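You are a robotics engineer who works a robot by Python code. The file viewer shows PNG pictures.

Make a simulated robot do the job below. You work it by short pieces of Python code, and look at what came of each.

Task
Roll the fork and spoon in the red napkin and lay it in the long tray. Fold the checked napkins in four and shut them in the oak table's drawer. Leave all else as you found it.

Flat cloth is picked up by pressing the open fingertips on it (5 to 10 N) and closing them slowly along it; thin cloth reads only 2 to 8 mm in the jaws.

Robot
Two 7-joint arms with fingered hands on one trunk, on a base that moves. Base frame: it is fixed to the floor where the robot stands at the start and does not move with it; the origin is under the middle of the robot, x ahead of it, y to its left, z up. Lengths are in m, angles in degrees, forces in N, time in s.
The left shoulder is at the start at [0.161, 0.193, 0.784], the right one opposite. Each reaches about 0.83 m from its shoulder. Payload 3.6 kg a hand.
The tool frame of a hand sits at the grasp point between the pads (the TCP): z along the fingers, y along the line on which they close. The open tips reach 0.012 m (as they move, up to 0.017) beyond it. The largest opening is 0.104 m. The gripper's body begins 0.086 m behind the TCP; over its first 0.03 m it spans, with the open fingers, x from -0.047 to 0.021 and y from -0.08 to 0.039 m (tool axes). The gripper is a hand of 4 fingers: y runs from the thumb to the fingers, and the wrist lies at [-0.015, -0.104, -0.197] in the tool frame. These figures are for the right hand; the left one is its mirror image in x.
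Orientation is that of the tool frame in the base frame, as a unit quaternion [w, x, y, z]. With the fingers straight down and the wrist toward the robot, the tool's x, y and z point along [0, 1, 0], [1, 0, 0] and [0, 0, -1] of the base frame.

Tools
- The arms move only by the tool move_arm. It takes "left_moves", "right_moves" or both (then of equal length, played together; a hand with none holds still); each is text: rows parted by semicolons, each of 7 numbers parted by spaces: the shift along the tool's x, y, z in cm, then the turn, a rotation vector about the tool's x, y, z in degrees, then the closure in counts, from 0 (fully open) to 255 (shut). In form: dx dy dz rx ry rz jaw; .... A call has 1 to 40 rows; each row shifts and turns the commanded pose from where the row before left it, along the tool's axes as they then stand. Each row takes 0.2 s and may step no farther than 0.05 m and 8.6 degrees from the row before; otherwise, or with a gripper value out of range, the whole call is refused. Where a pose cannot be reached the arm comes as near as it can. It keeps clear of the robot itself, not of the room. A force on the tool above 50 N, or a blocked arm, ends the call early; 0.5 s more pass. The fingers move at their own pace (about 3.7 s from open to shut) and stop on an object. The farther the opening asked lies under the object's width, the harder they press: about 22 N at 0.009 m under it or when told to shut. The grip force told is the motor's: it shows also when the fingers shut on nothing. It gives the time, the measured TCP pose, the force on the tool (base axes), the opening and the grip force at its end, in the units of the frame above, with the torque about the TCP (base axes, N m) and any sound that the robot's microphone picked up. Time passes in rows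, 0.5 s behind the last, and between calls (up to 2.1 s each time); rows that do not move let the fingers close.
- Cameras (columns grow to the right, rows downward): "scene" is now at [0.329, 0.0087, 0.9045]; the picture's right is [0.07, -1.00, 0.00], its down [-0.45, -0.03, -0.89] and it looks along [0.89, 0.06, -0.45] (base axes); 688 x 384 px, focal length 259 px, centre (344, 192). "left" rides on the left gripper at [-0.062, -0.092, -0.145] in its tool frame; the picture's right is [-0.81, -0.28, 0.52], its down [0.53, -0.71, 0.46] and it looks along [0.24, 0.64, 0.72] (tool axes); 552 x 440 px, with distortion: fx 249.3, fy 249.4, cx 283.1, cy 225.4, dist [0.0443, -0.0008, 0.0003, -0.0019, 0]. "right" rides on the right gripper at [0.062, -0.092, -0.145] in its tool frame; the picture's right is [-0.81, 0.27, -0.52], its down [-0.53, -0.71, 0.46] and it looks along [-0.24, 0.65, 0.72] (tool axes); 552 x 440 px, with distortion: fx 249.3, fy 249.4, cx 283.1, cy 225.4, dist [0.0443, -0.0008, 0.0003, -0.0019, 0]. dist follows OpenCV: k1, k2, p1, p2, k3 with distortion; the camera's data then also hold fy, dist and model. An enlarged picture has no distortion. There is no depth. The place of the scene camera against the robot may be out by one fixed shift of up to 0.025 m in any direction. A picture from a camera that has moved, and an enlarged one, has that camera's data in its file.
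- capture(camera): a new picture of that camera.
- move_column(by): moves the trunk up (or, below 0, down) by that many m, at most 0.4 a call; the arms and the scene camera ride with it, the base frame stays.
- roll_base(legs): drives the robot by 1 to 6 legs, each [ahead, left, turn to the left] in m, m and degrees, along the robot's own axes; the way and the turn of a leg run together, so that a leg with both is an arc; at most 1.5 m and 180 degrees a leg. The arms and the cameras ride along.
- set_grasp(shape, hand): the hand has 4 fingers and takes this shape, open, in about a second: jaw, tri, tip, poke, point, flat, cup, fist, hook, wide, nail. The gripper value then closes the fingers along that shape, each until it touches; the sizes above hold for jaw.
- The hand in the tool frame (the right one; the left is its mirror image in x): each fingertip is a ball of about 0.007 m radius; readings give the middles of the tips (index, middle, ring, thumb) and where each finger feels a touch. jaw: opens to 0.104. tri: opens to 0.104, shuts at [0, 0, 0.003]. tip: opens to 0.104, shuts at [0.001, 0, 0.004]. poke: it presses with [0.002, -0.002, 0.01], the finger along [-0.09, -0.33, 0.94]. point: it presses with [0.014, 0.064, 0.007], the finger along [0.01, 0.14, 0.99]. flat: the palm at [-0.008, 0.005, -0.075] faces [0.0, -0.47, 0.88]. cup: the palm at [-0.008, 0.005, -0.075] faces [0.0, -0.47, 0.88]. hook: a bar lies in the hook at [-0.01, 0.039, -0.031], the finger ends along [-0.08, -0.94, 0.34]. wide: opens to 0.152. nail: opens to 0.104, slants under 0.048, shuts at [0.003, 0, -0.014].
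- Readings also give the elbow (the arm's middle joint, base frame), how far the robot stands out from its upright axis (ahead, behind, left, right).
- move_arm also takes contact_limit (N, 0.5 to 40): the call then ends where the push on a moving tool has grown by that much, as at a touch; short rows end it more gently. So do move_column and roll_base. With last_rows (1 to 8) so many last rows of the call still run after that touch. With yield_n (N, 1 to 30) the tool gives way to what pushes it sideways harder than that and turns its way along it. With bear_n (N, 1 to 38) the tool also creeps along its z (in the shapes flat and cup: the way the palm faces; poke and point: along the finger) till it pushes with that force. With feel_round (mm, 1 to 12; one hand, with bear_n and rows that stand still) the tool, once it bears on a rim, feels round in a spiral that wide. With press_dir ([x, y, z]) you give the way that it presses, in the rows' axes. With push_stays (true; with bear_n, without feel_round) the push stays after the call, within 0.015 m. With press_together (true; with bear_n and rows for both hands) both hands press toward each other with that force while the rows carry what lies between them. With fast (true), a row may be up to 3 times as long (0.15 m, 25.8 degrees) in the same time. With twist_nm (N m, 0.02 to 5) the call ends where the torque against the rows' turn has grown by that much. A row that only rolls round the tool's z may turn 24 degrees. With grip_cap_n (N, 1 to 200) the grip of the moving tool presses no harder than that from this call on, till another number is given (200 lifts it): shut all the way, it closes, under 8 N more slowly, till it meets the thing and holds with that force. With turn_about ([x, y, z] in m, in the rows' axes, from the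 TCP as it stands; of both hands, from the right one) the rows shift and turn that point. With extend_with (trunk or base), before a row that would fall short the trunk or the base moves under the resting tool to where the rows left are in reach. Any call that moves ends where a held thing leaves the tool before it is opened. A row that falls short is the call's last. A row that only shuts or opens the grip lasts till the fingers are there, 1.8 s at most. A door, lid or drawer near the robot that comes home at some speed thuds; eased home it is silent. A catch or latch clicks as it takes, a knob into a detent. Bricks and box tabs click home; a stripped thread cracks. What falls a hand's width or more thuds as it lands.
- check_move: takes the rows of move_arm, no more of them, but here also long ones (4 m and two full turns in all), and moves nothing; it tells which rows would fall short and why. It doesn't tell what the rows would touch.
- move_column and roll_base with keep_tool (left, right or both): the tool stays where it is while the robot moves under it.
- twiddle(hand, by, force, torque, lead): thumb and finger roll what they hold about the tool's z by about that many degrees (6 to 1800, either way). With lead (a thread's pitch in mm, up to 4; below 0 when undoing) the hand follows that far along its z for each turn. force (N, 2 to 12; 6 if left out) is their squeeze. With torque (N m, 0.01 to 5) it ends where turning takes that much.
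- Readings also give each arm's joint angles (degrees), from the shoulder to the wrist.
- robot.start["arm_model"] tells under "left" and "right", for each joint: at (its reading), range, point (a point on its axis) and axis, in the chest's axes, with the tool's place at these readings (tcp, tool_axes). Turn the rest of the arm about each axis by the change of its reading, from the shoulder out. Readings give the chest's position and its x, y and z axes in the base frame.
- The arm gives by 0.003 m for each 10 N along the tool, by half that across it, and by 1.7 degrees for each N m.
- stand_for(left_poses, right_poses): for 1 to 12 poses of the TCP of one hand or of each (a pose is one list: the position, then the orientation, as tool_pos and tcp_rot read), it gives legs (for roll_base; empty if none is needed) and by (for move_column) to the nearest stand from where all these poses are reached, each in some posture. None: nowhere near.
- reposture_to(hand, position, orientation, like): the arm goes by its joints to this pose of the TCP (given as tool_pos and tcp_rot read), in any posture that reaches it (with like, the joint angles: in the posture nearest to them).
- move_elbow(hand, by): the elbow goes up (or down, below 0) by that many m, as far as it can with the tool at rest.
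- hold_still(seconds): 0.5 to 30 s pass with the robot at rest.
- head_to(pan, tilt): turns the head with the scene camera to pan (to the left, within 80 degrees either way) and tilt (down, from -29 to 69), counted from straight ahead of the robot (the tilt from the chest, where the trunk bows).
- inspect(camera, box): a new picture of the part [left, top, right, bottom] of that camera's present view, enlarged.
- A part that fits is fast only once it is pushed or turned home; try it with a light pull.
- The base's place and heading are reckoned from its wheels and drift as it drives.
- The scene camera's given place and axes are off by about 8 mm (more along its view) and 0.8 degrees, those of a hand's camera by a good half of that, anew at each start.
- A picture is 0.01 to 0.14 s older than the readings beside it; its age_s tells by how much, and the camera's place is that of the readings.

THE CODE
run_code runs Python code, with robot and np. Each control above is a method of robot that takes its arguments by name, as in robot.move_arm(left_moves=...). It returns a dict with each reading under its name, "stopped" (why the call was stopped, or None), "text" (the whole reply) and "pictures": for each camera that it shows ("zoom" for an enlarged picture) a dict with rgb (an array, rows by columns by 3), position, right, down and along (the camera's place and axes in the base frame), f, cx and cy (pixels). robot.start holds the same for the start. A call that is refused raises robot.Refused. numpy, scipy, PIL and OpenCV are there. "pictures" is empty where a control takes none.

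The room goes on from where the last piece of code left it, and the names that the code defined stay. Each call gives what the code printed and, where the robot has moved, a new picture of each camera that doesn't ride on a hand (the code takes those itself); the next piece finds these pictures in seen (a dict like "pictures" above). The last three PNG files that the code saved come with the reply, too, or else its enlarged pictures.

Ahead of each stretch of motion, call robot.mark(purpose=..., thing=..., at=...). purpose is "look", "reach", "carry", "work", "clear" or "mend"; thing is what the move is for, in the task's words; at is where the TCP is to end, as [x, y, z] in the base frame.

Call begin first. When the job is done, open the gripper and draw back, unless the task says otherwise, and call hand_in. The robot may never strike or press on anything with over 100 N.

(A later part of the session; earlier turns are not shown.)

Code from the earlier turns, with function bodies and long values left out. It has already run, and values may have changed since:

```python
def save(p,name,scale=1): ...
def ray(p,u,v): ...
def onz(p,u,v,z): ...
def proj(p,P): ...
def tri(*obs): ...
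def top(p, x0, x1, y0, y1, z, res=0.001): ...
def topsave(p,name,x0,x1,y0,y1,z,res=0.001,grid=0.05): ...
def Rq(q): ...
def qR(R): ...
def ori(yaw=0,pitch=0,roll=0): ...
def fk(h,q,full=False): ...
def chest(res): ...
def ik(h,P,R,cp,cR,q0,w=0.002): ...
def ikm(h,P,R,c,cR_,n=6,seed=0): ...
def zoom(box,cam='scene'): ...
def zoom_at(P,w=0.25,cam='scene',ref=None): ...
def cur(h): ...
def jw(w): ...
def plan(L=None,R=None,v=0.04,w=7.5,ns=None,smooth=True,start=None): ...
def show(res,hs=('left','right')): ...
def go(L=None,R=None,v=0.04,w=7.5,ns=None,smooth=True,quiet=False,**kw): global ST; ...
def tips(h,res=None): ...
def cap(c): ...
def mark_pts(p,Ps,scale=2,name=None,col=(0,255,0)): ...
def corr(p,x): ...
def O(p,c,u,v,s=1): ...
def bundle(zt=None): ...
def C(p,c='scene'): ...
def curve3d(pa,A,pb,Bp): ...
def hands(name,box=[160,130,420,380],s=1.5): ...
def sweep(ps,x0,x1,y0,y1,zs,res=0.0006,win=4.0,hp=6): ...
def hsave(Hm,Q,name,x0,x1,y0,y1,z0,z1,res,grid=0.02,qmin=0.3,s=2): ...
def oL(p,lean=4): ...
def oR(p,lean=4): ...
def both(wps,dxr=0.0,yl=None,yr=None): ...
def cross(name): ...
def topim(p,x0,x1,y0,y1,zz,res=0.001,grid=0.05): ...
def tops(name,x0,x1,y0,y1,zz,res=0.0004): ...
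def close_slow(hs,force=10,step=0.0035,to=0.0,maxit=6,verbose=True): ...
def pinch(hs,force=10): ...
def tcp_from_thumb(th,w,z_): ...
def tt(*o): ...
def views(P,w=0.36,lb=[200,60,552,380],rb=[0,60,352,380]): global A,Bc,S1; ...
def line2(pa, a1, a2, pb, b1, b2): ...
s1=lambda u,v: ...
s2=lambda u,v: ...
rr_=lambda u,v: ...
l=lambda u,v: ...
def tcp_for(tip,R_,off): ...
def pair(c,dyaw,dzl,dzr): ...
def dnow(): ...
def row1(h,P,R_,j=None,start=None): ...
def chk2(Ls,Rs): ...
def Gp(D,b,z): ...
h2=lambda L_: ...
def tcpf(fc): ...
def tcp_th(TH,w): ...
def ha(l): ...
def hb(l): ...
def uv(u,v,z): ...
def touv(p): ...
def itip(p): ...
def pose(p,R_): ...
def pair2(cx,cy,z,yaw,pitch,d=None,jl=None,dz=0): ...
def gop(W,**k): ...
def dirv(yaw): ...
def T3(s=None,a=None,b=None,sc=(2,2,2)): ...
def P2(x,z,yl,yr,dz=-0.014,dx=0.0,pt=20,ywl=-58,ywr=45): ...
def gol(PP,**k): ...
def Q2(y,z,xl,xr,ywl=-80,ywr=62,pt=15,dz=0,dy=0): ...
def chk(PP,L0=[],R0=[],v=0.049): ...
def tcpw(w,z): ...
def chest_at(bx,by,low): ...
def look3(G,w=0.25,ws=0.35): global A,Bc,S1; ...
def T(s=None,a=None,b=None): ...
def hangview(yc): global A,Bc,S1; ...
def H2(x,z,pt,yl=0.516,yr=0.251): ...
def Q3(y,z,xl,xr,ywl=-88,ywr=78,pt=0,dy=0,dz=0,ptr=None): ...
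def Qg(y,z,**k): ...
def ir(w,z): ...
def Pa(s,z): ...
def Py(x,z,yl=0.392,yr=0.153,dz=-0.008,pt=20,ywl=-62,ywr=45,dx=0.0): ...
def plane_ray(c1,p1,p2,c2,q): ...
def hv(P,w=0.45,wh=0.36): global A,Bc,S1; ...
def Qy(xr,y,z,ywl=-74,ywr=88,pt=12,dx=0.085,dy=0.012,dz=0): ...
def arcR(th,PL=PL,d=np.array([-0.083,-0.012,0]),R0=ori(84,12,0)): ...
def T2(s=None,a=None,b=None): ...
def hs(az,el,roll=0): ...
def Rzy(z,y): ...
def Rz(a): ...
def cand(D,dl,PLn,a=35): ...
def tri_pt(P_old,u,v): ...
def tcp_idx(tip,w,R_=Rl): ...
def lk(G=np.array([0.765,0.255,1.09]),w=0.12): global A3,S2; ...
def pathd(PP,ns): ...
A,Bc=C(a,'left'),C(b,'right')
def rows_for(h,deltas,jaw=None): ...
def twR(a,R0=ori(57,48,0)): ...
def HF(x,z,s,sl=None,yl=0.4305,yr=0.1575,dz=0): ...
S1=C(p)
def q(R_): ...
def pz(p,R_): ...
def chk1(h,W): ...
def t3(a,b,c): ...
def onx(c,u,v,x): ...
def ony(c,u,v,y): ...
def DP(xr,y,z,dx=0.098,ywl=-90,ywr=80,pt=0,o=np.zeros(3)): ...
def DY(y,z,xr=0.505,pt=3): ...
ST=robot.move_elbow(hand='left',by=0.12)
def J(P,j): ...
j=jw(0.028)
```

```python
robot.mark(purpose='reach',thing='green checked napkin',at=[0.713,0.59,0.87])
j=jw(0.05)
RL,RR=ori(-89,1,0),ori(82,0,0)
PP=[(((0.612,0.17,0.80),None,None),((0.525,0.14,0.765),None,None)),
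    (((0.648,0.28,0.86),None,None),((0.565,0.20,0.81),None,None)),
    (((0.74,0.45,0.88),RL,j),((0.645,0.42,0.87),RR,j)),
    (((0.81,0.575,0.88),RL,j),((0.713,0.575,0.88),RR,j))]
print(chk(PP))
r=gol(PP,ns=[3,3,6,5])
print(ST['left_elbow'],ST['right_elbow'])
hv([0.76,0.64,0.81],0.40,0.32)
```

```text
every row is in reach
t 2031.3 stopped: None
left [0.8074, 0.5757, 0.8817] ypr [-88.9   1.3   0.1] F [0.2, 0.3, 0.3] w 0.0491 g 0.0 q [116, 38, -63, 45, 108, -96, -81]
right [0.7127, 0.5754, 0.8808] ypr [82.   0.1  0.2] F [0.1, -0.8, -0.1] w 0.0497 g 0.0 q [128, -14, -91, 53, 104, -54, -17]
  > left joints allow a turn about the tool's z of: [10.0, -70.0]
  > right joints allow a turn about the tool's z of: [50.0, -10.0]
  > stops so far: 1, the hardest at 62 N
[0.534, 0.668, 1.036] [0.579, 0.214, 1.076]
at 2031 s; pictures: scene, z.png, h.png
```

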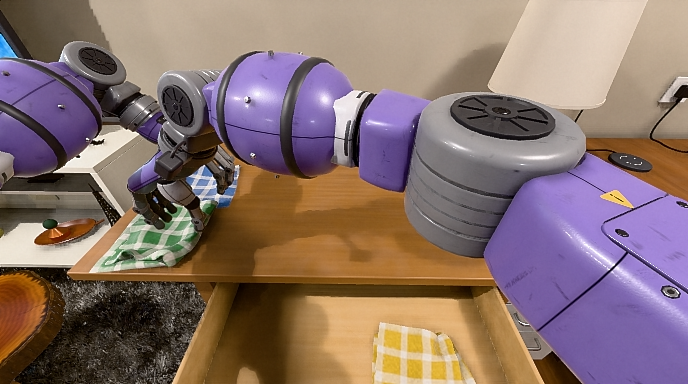

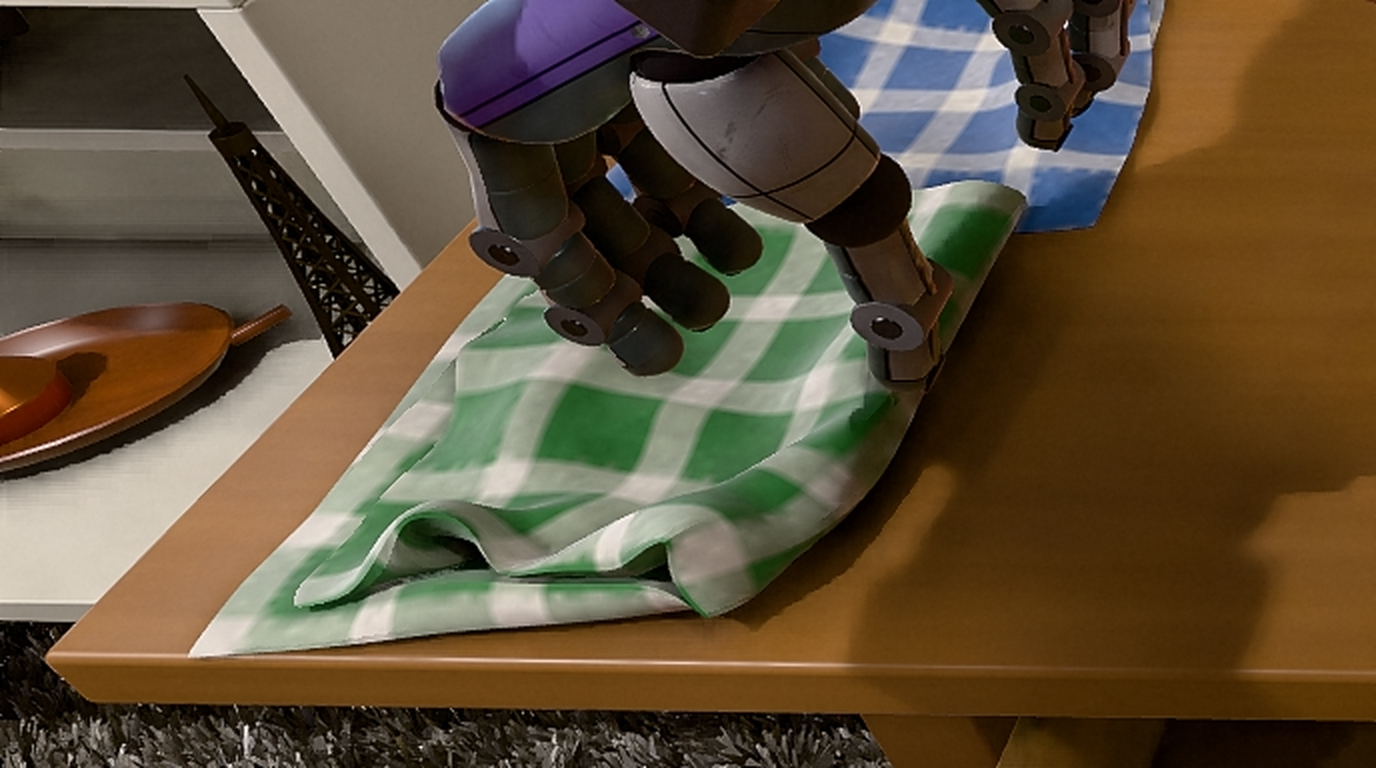

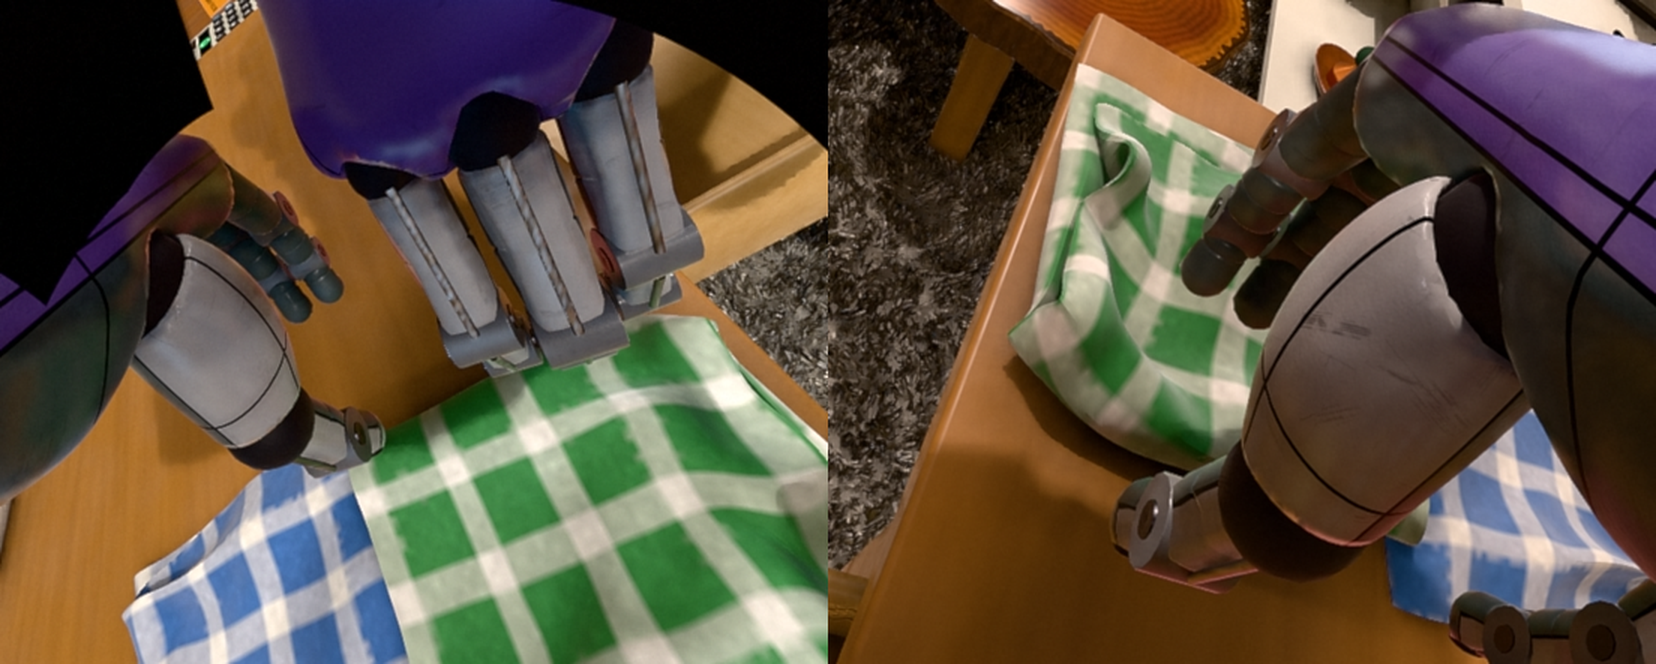

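```python
for uv in [(705,616),(770,578),(860,505),(920,405),(1025,205),(190,657),(300,603),(670,545)]:
    print(uv,onz(S1,uv[0]/2,uv[1]/2,0.803).round(3),onz(S1,uv[0]/2,uv[1]/2,0.812).round(3))
print('right cam')
for uv in [(1010,333),(1050,392),(1110,440),(1185,470),(1420,540),(1080,65)]:
    print(uv,onz(Bc,(uv[0]-828)/1.5,uv[1]/1.5,0.803).round(3),onz(Bc,(uv[0]-828)/1.5,uv[1]/1.5,0.812).round(3))
print('left cam')
for uv in [(385,432),(490,380),(630,320),(712,320),(352,478),(408,660)]:
    print(uv,onz(A,(uv[0])/1.5,uv[1]/1.5,0.803).round(3),onz(A,(uv[0])/1.5,uv[1]/1.5,0.815).round(3))
p=zoom_at([0.56,0.2,0.70],0.35); save(p,'y.png',2); SY=C(p)
```

```text
(705, 616) [0.685 0.609 0.803] [0.679 0.601 0.812]
(770, 578) [0.697 0.598 0.803] [0.69  0.591 0.812]
(860, 505) [0.722 0.585 0.803] [0.715 0.579 0.812]
(920, 405) [0.759 0.585 0.803] [0.751 0.579 0.812]
(1025, 205) [0.85  0.59  0.803] [0.84  0.584 0.812]
(190, 657) [0.67  0.734 0.803] [0.664 0.724 0.812]
(300, 603) [0.687 0.718 0.803] [0.68  0.708 0.812]
(670, 545) [0.707 0.631 0.803] [0.701 0.623 0.812]
right cam
(1010, 333) [0.682 0.609 0.803] [0.68  0.604 0.812]
(1050, 392) [0.7   0.595 0.803] [0.697 0.591 0.812]
(1110, 440) [0.723 0.587 0.803] [0.72  0.583 0.812]
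(1185, 470) [0.751 0.586 0.803] [0.747 0.582 0.812]
(1420, 540) [0.855 0.592 0.803] [0.846 0.588 0.812]
(1080, 65) [0.672 0.736 0.803] [0.671 0.726 0.812]
left cam
(385, 432) [0.828 0.58  0.803] [0.823 0.585 0.815]
(490, 380) [0.769 0.581 0.803] [0.767 0.586 0.815]
(630, 320) [0.704 0.586 0.803] [0.706 0.591 0.815]
(712, 320) [0.68  0.601 0.803] [0.684 0.605 0.815]
(352, 478) [0.852 0.593 0.803] [0.846 0.598 0.815]
(408, 660) [0.849 0.667 0.803] [0.843 0.668 0.815]
at 2031 s; pictures: y.png
```

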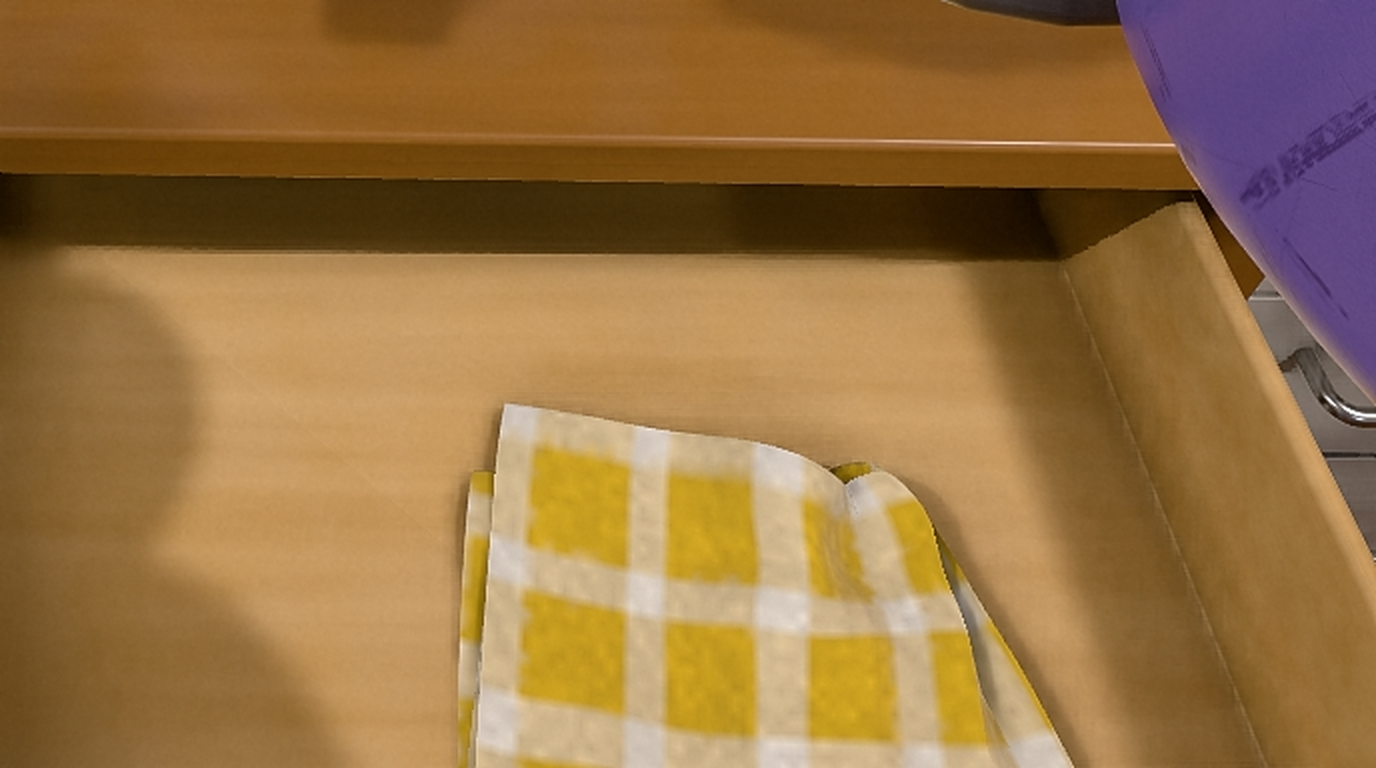

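```python
print(T(s=(1097,227),b=(1392,605)))
print(onz(S1,1097/2,227/2,0.801),onz(Bc,(1392-828)/1.5,605/1.5,0.801))
print(T(s=(670,545),b=(1052,300)))
print(T(s=(705,616),b=(1010,333),a=(715,322)))
```

```text
([0.8495, 0.5682, 0.7936], [0.0005, 0.0005])
[0.8419 0.5632 0.801 ] [0.8423 0.566  0.801 ]
([0.6856, 0.6076, 0.8315], [0.0014, 0.0014])
([0.6811, 0.6049, 0.8086], [0.0007, 0.0006, 0.0011])
at 2031 s; pictures: none, as the robot has not moved
```

```python
robot.mark(purpose='reach',thing='green checked napkin',at=[0.7095,0.588,0.8185])
j=jw(0.042)
PP=[(((0.806,0.582,0.85),RL,j),((0.7095,0.588,0.85),RR,j)),(((0.806,0.582,0.8185),RL,j),((0.7095,0.588,0.8185),RR,j))]
r=gol(PP,ns=[2,4])
hv([0.76,0.60,0.81],0.30,0.22)
```

```text
t 2032.9 stopped: None
left [0.806, 0.5827, 0.8182] ypr [-88.9   0.6   0.2] F [0.2, 0.2, 1.2] w 0.041 g 0.1 q [109, 38, -62, 44, 106, -92, -86]
right [0.7098, 0.5875, 0.819] ypr [81.9  0.3  0. ] F [0.4, -1.1, 0.3] w 0.0424 g 0.1 q [120, -17, -94, 50, 100, -50, -19]
  > left joints allow a turn about the tool's z of: [10.0, -70.0]
  > right joints allow a turn about the tool's z of: [40.0, -10.0]
  > stops so far: 1, the hardest at 62 N
at 2033 s; pictures: scene, z.png, h.png
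```

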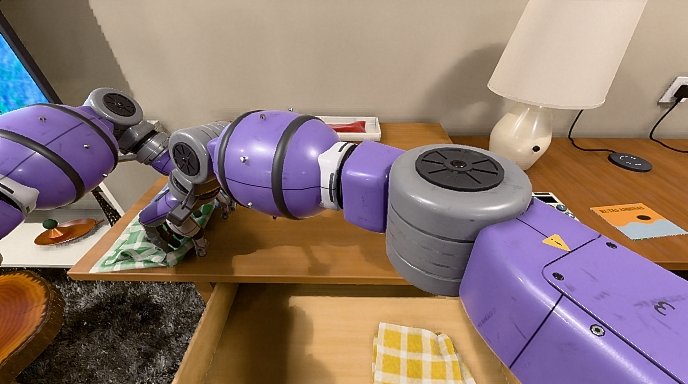

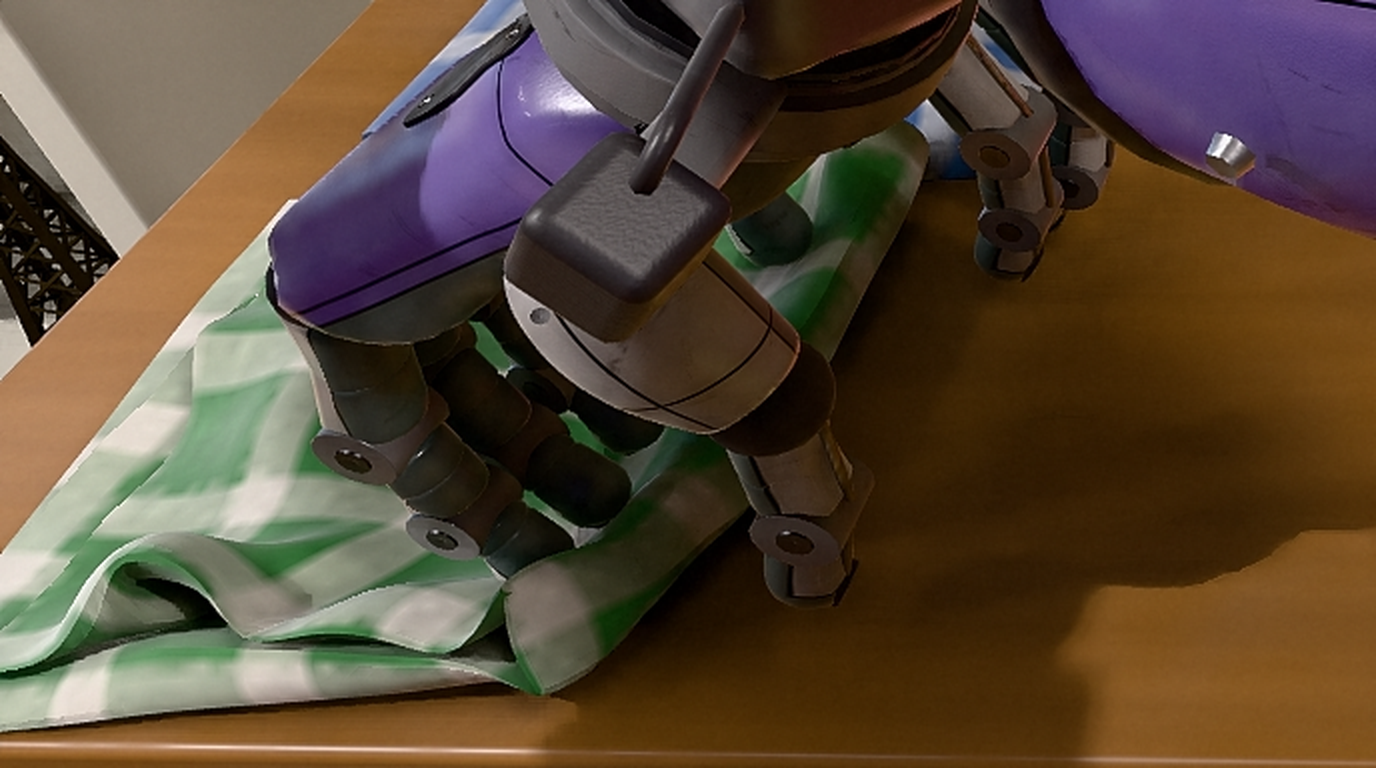

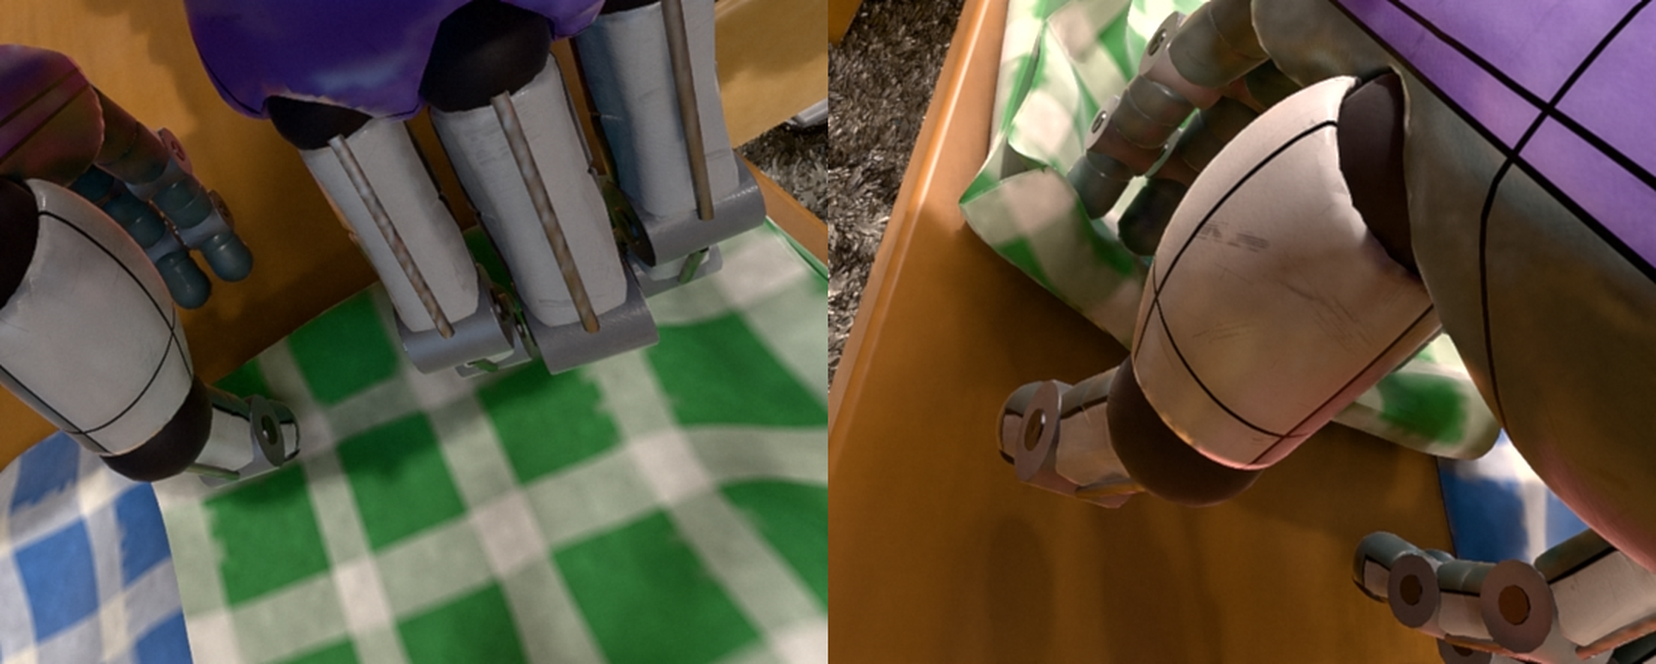

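```python
robot.mark(purpose='work',thing='green checked napkin',at=[0.7095,0.588,0.812])
r=pinch(['left','right'],7)
hv([0.76,0.60,0.81],0.30,0.22)
```

```text
t 2040.0 stopped: None
left [0.8065, 0.5816, 0.8123] ypr [-88.9   0.7   0.5] F [0.0, -0.3, 8.1] w 0.0057 g 21.8 q [109, 38, -62, 43, 106, -91, -87]
right [0.7104, 0.5885, 0.8121] ypr [81.9  0.5 -0.3] F [3.0, 0.2, 7.8] w 0.007 g 22.2 q [119, -17, -94, 49, 99, -49, -20]
  > left_mean force: [-0.9, -0.26, 7.08]
  > right_mean force: [1.79, 0.31, 7.03]
  > left joints allow a turn about the tool's z of: [10.0, -70.0]
  > right joints allow a turn about the tool's z of: [40.0, -10.0]
  > stops so far: 1, the hardest at 62 N
[[-0.0083, 0.0099, 0.0036], [0.0116, 0.0093, 0.0015], [0.0275, 0.005, 0.0007], [-0.0023, -0.0042, 0.0005]]
[[0.0067, 0.0103, 0.0036], [-0.0112, 0.0087, 0.0036], [-0.0278, 0.008, 0.0015], [0.0029, -0.0061, 0.002]]
at 2040 s; pictures: scene, z.png, h.png
```

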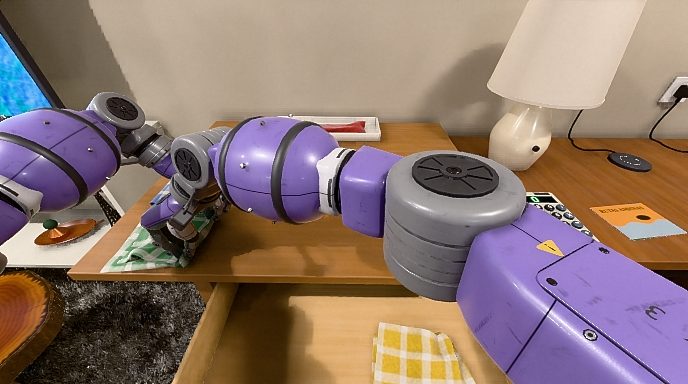

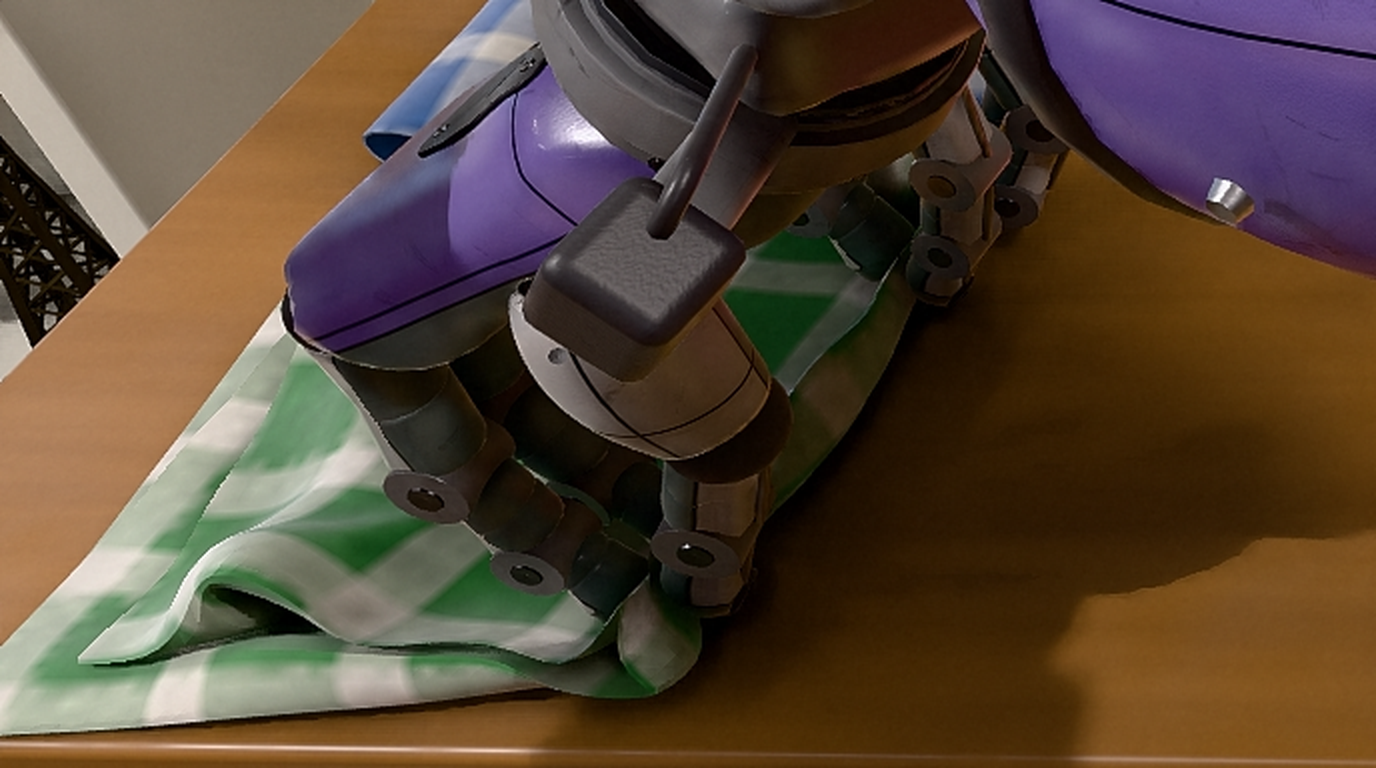

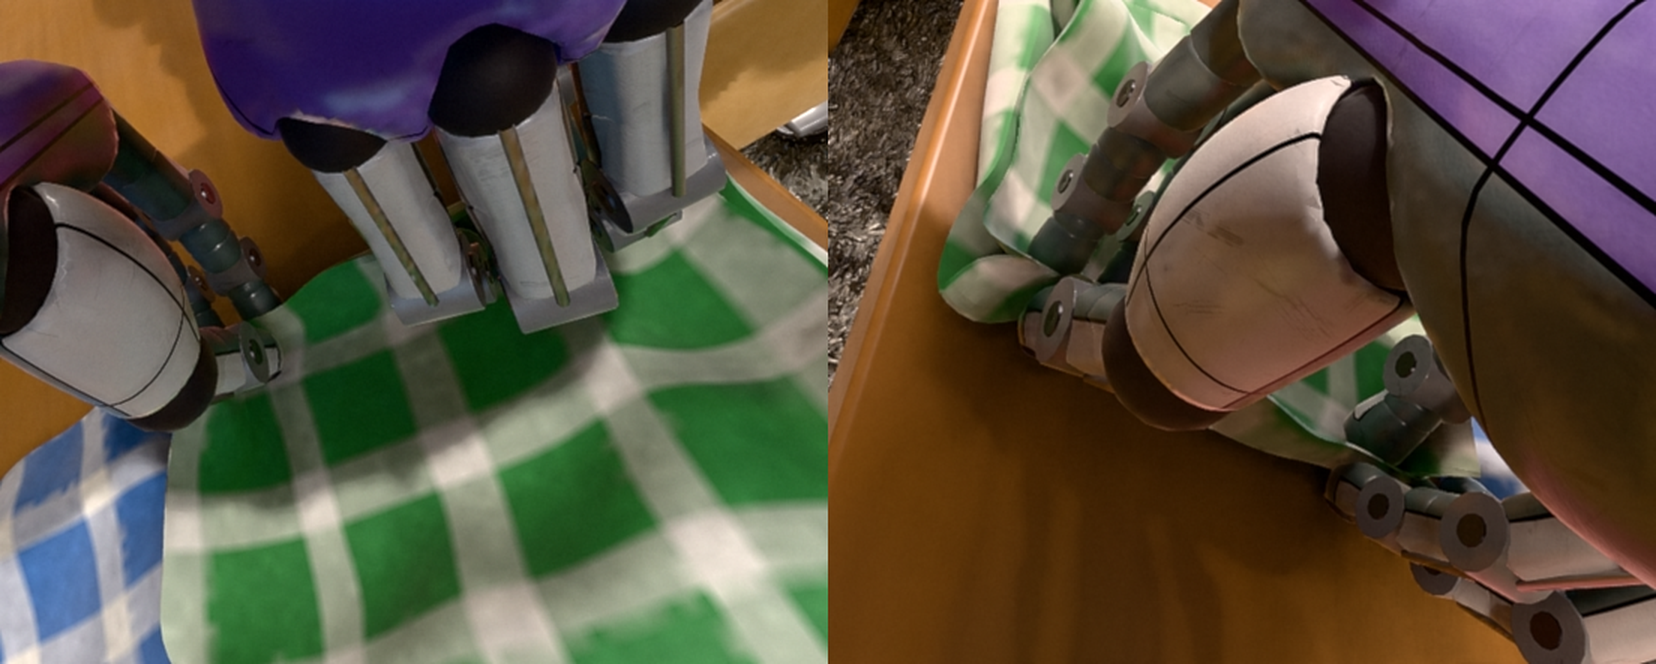

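```python
robot.mark(purpose='carry',thing='green checked napkin',at=[0.505,0.605,0.867])
pl,rl=cur('left'); pr,rr=cur('right')
r=go(L=[(pl+[0,0,0.012],None,255)],R=[(pr+[0,0,0.012],None,255)],ns=[4],grip_cap_n=20)
print(ST['left_fingertips'],ST['right_fingertips'])
def DG(xr,y,z,pt=0,dy=-0.005,ywl=-89,ywr=82): 
    return ((np.array([xr+0.0962,y+dy,z]),ori(ywl,pt+0.7,0),None),(np.array([xr,y,z]),ori(ywr,pt,0),None))
PG=[DG(0.709,0.60,0.87),DG(0.70,0.63,0.925),DG(0.68,0.645,0.962),DG(0.56,0.625,0.962,2),DG(0.505,0.61,0.93,3,dy=0),DG(0.505,0.61,0.87,3,dy=0)]
print(chk(PG))
```

```text
t 2041.4 stopped: None
left [0.8061, 0.5827, 0.8212] ypr [-88.9   0.5   0.2] F [0.1, 0.2, 0.4] w 0.0041 g 20.3 q [109, 38, -61, 44, 106, -92, -86]
right [0.7102, 0.5875, 0.8203] ypr [81.9  0.1 -0.2] F [0.5, -0.7, 0.1] w 0.0045 g 20.1 q [120, -17, -93, 49, 99, -50, -19]
  > left joints allow a turn about the tool's z of: [10.0, -70.0]
  > right joints allow a turn about the tool's z of: [40.0, -10.0]
  > stops so far: 1, the hardest at 62 N
[[-0.0072, 0.0092, 0.0034], [0.0114, 0.0098, 0.0036], [0.0281, 0.0039, 0.0015], [-0.0023, -0.0042, 0.0005]] [[0.0079, 0.0095, 0.0043], [-0.0108, 0.0077, 0.0028], [-0.0278, 0.0056, 0.0004], [0.0029, -0.0049, 0.0018]]
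right hand would fall short: row 2, 3, 4 (row 2: the arm would meet the robot's body; short by 0.051 m and 0.0 degrees; another posture of the arm reaches the last pose; with extend_with the robot looks for a place from which the rows are in reach)
at 2041 s; pictures: scene
```

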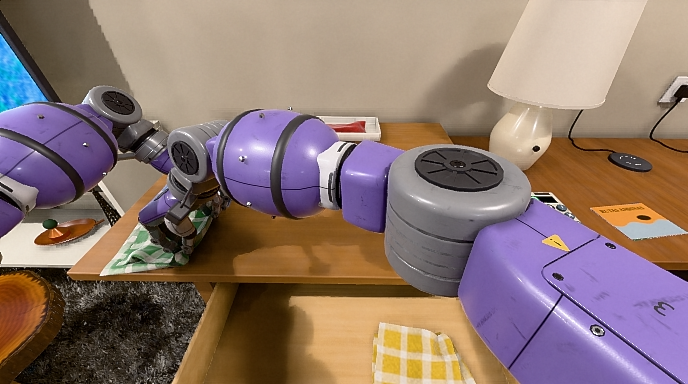

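```python
for yy in (0.585,0.57,0.55):
    PG=[DG(0.708,0.585,0.87),DG(0.70,yy,0.925),DG(0.68,yy,0.962),DG(0.56,yy+0.01,0.962,2),DG(0.505,0.60,0.94,3,dy=0),DG(0.505,0.607,0.87,3,dy=0)]
    print(yy,chk(PG))
```

```text
0.585 every row is in reach
0.57 every row is in reach
0.55 every row is in reach
at 2041 s; pictures: scene
```

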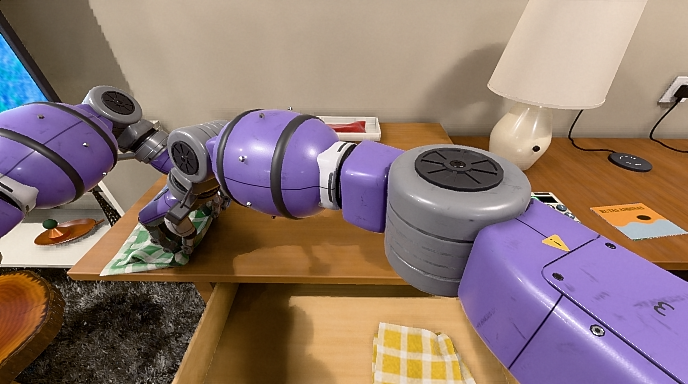

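```python
PG=[DG(0.708,0.585,0.87),DG(0.70,0.58,0.93),DG(0.685,0.575,0.975,1)]
r=gol(PG,ns=[5,4,4])
print(ST['left_elbow'],ST['right_elbow'])
hv([0.735,0.58,0.89],0.45,0.34)
```

```text
t 2044.4 stopped: None
left [0.7809, 0.5702, 0.9745] ypr [-88.9   1.9  -0.1] F [0.2, 0.2, 0.4] w 0.0042 g 20.2 q [122, 42, -58, 54, 109, -103, -70]
right [0.685, 0.5754, 0.9745] ypr [82.4  0.6 -0.1] F [0.7, -0.7, -0.3] w 0.0043 g 19.9 q [136, -12, -84, 59, 104, -62, -10]
  > left joints allow a turn about the tool's z of: [20.0, -70.0]
  > right joints allow a turn about the tool's z of: [70.0, -20.0]
  > stops so far: 1, the hardest at 62 N
[0.523, 0.684, 1.067] [0.576, 0.204, 1.124]
at 2045 s; pictures: scene, z.png, h.png
```

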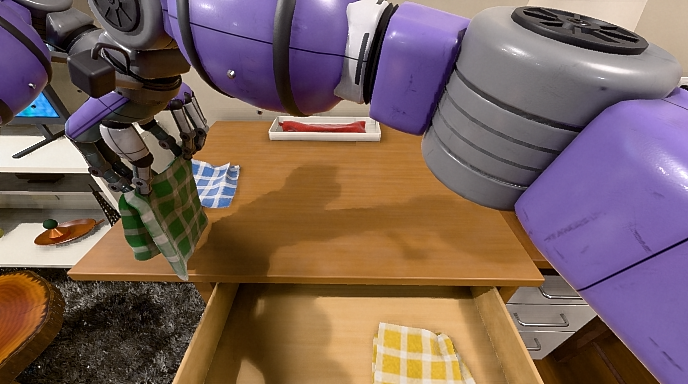

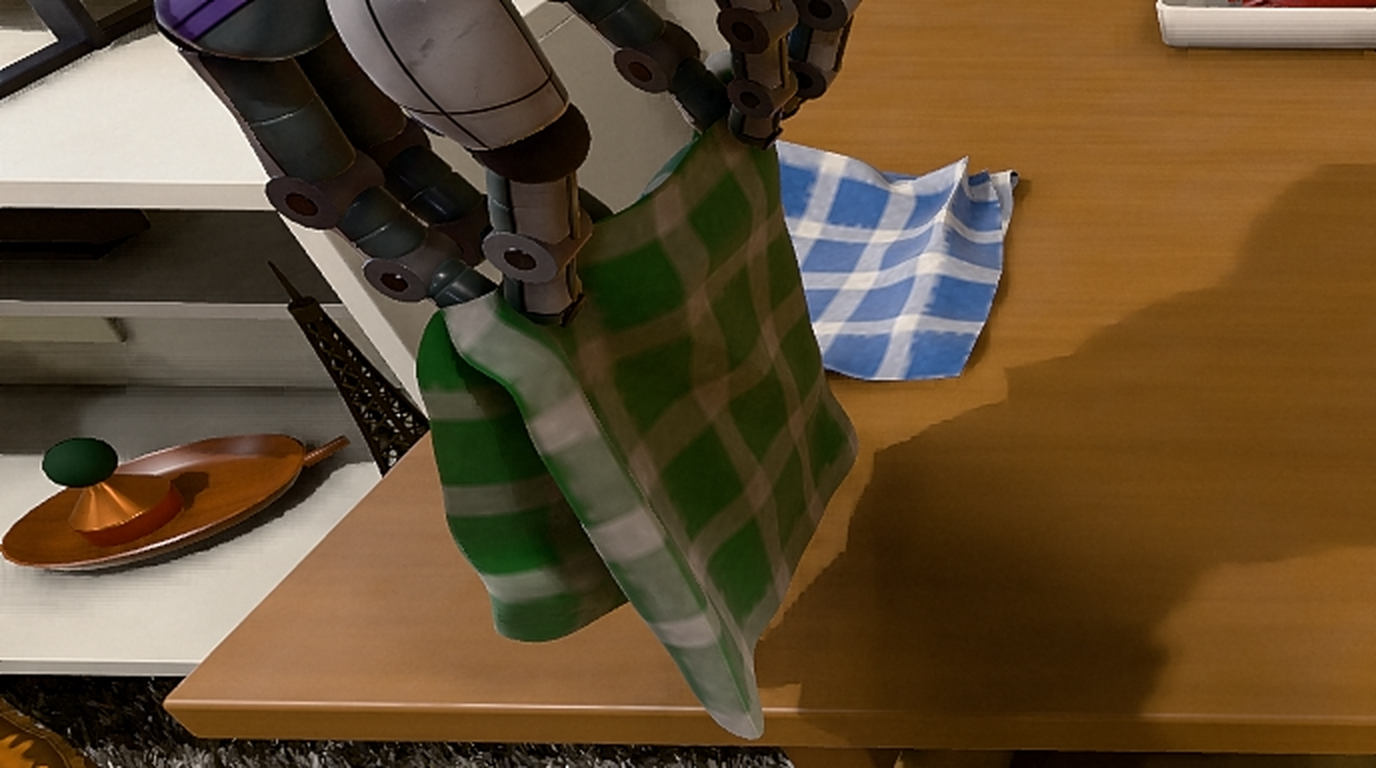

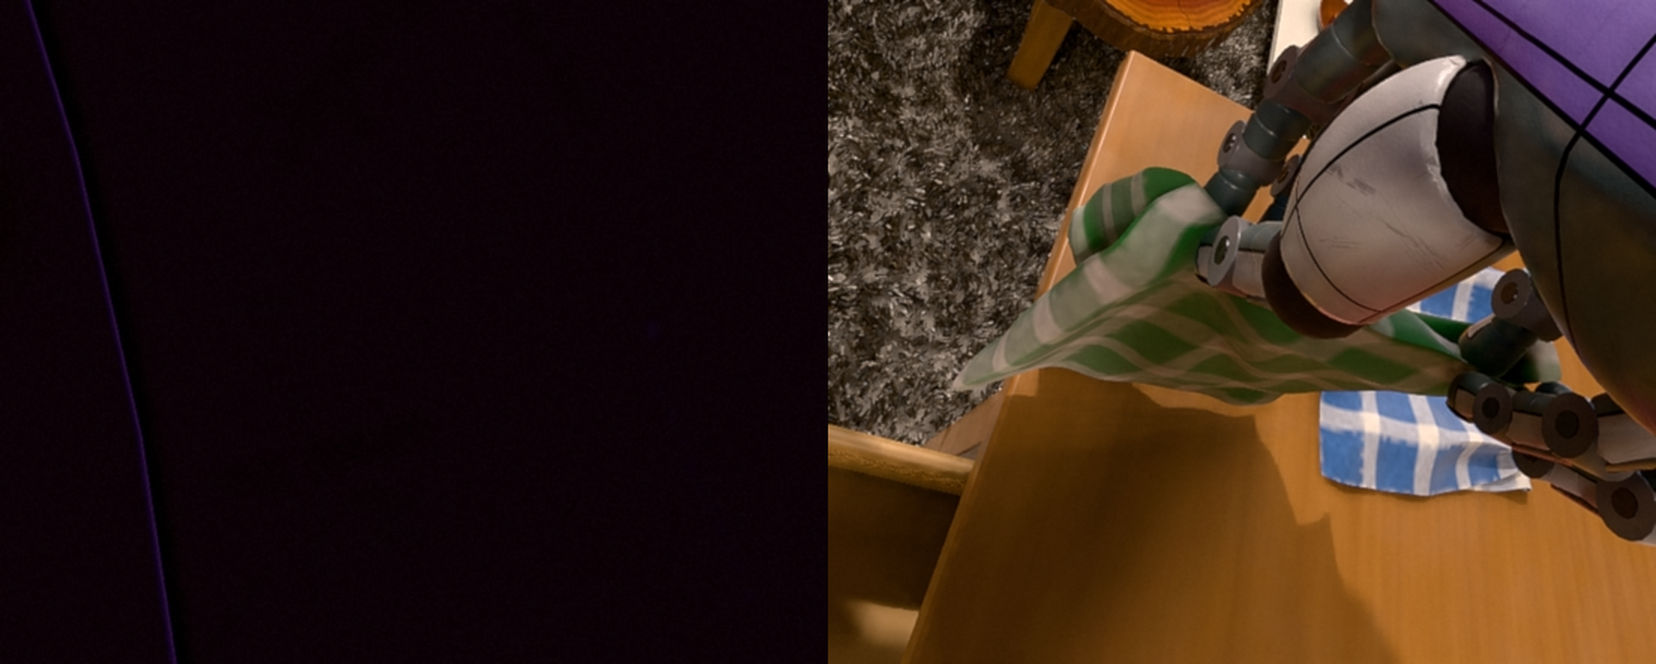

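```python
print(T(s=(757,738),b=(955,390)))
print(T(s=(500,635),b=(1075,212)))
print(T(s=(855,445),b=(1250,403)))
p=zoom_at([0.72,0.585,0.88],0.28); save(p,'z.png',2); S2=C(p)
b=zoom_at([0.68,0.59,0.88],0.2,'right'); save(b,'r.png',2); B2=C(b,'right')
```

```text
([0.6481, 0.5519, 0.821], [0.0006, 0.0006])
([0.6636, 0.6286, 0.851], [0.0004, 0.0004])
([0.79, 0.5868, 0.8086], [0.0009, 0.0009])
at 2045 s; pictures: z.png, r.png
```

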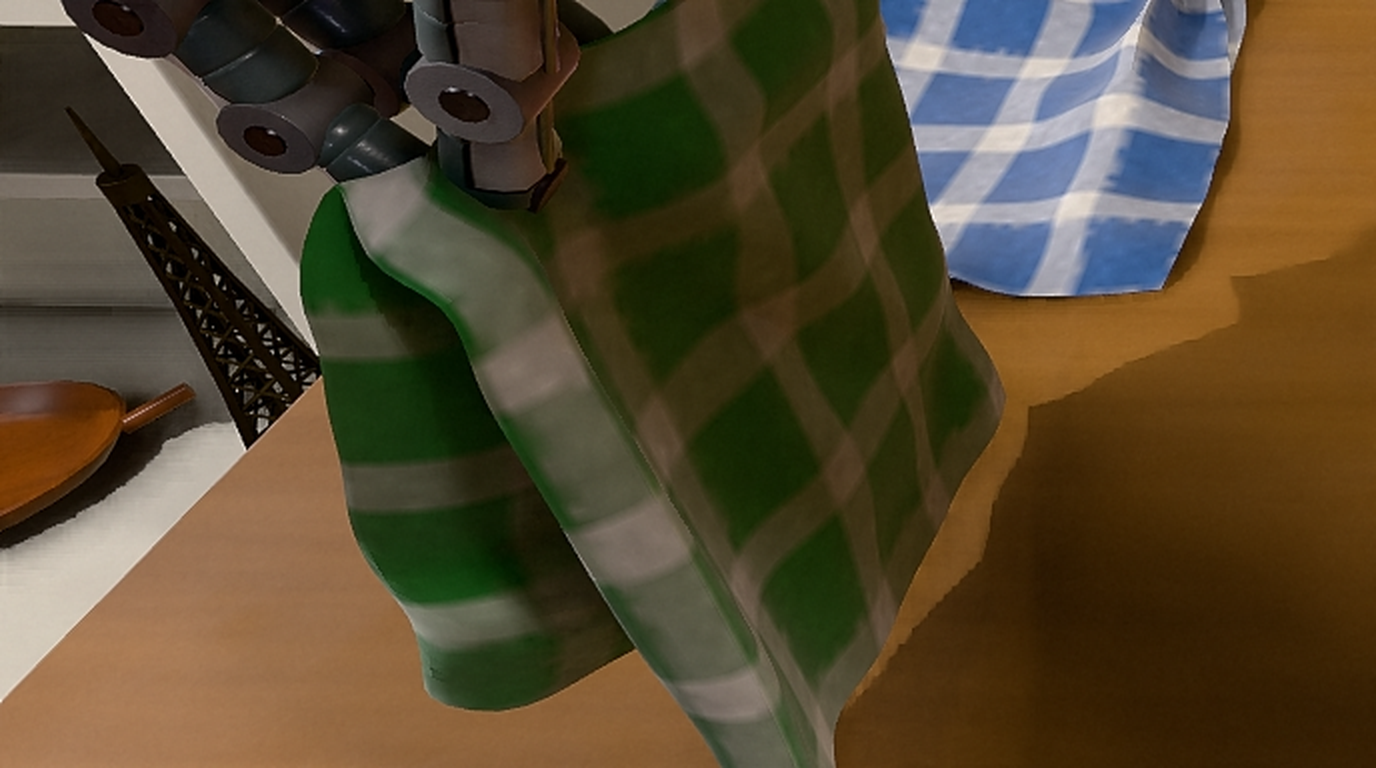

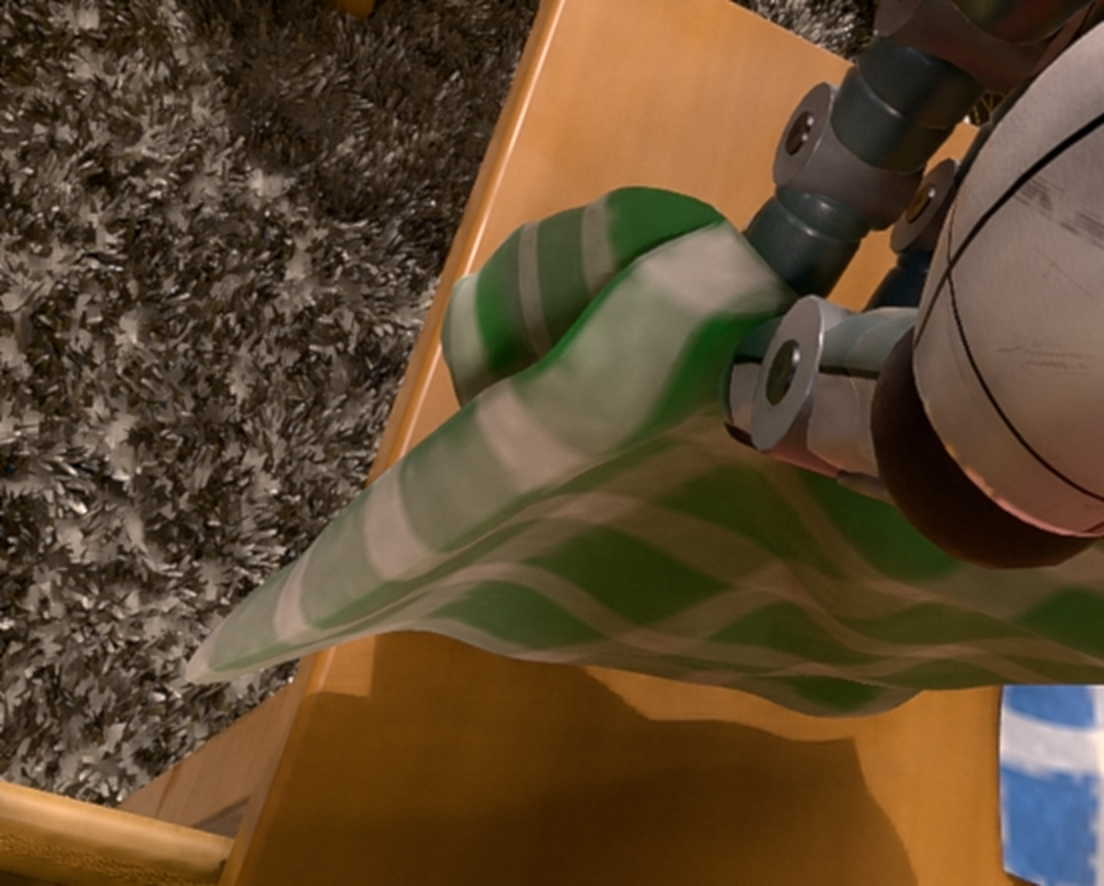

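```python
PG=[DG(0.60,0.58,0.975,2,dy=-0.003),DG(0.52,0.60,0.965,3,dy=0),DG(0.505,0.607,0.935,3,dy=0),DG(0.505,0.607,0.882,3,dy=0)]
print(chk(PG))
r=gol(PG,ns=[4,4,3,4])
print(ST['left_elbow'],ST['right_elbow'])
hv([0.555,0.60,0.80],0.45,0.30)
```

```text
every row is in reach
t 2048.9 stopped: None
left [0.6019, 0.6081, 0.8821] ypr [-89.2   3.6  -0. ] F [0.0, 0.2, 0.9] w 0.0041 g 19.9 q [96, 83, -58, 105, 126, -80, -71]
right [0.5051, 0.6085, 0.8829] ypr [81.8  3.5  0.3] F [0.5, -0.9, 0.0] w 0.0043 g 20.3 q [130, -14, -92, 96, 71, -52, 38]
  > left joints allow a turn about the tool's z of: [130.0, -80.0]
  > right joints allow a turn about the tool's z of: [30.0, -50.0]
  > stops so far: 1, the hardest at 62 N
[0.336, 0.797, 1.049] [0.578, 0.212, 1.091]
at 2049 s; pictures: scene, z.png, h.png
```

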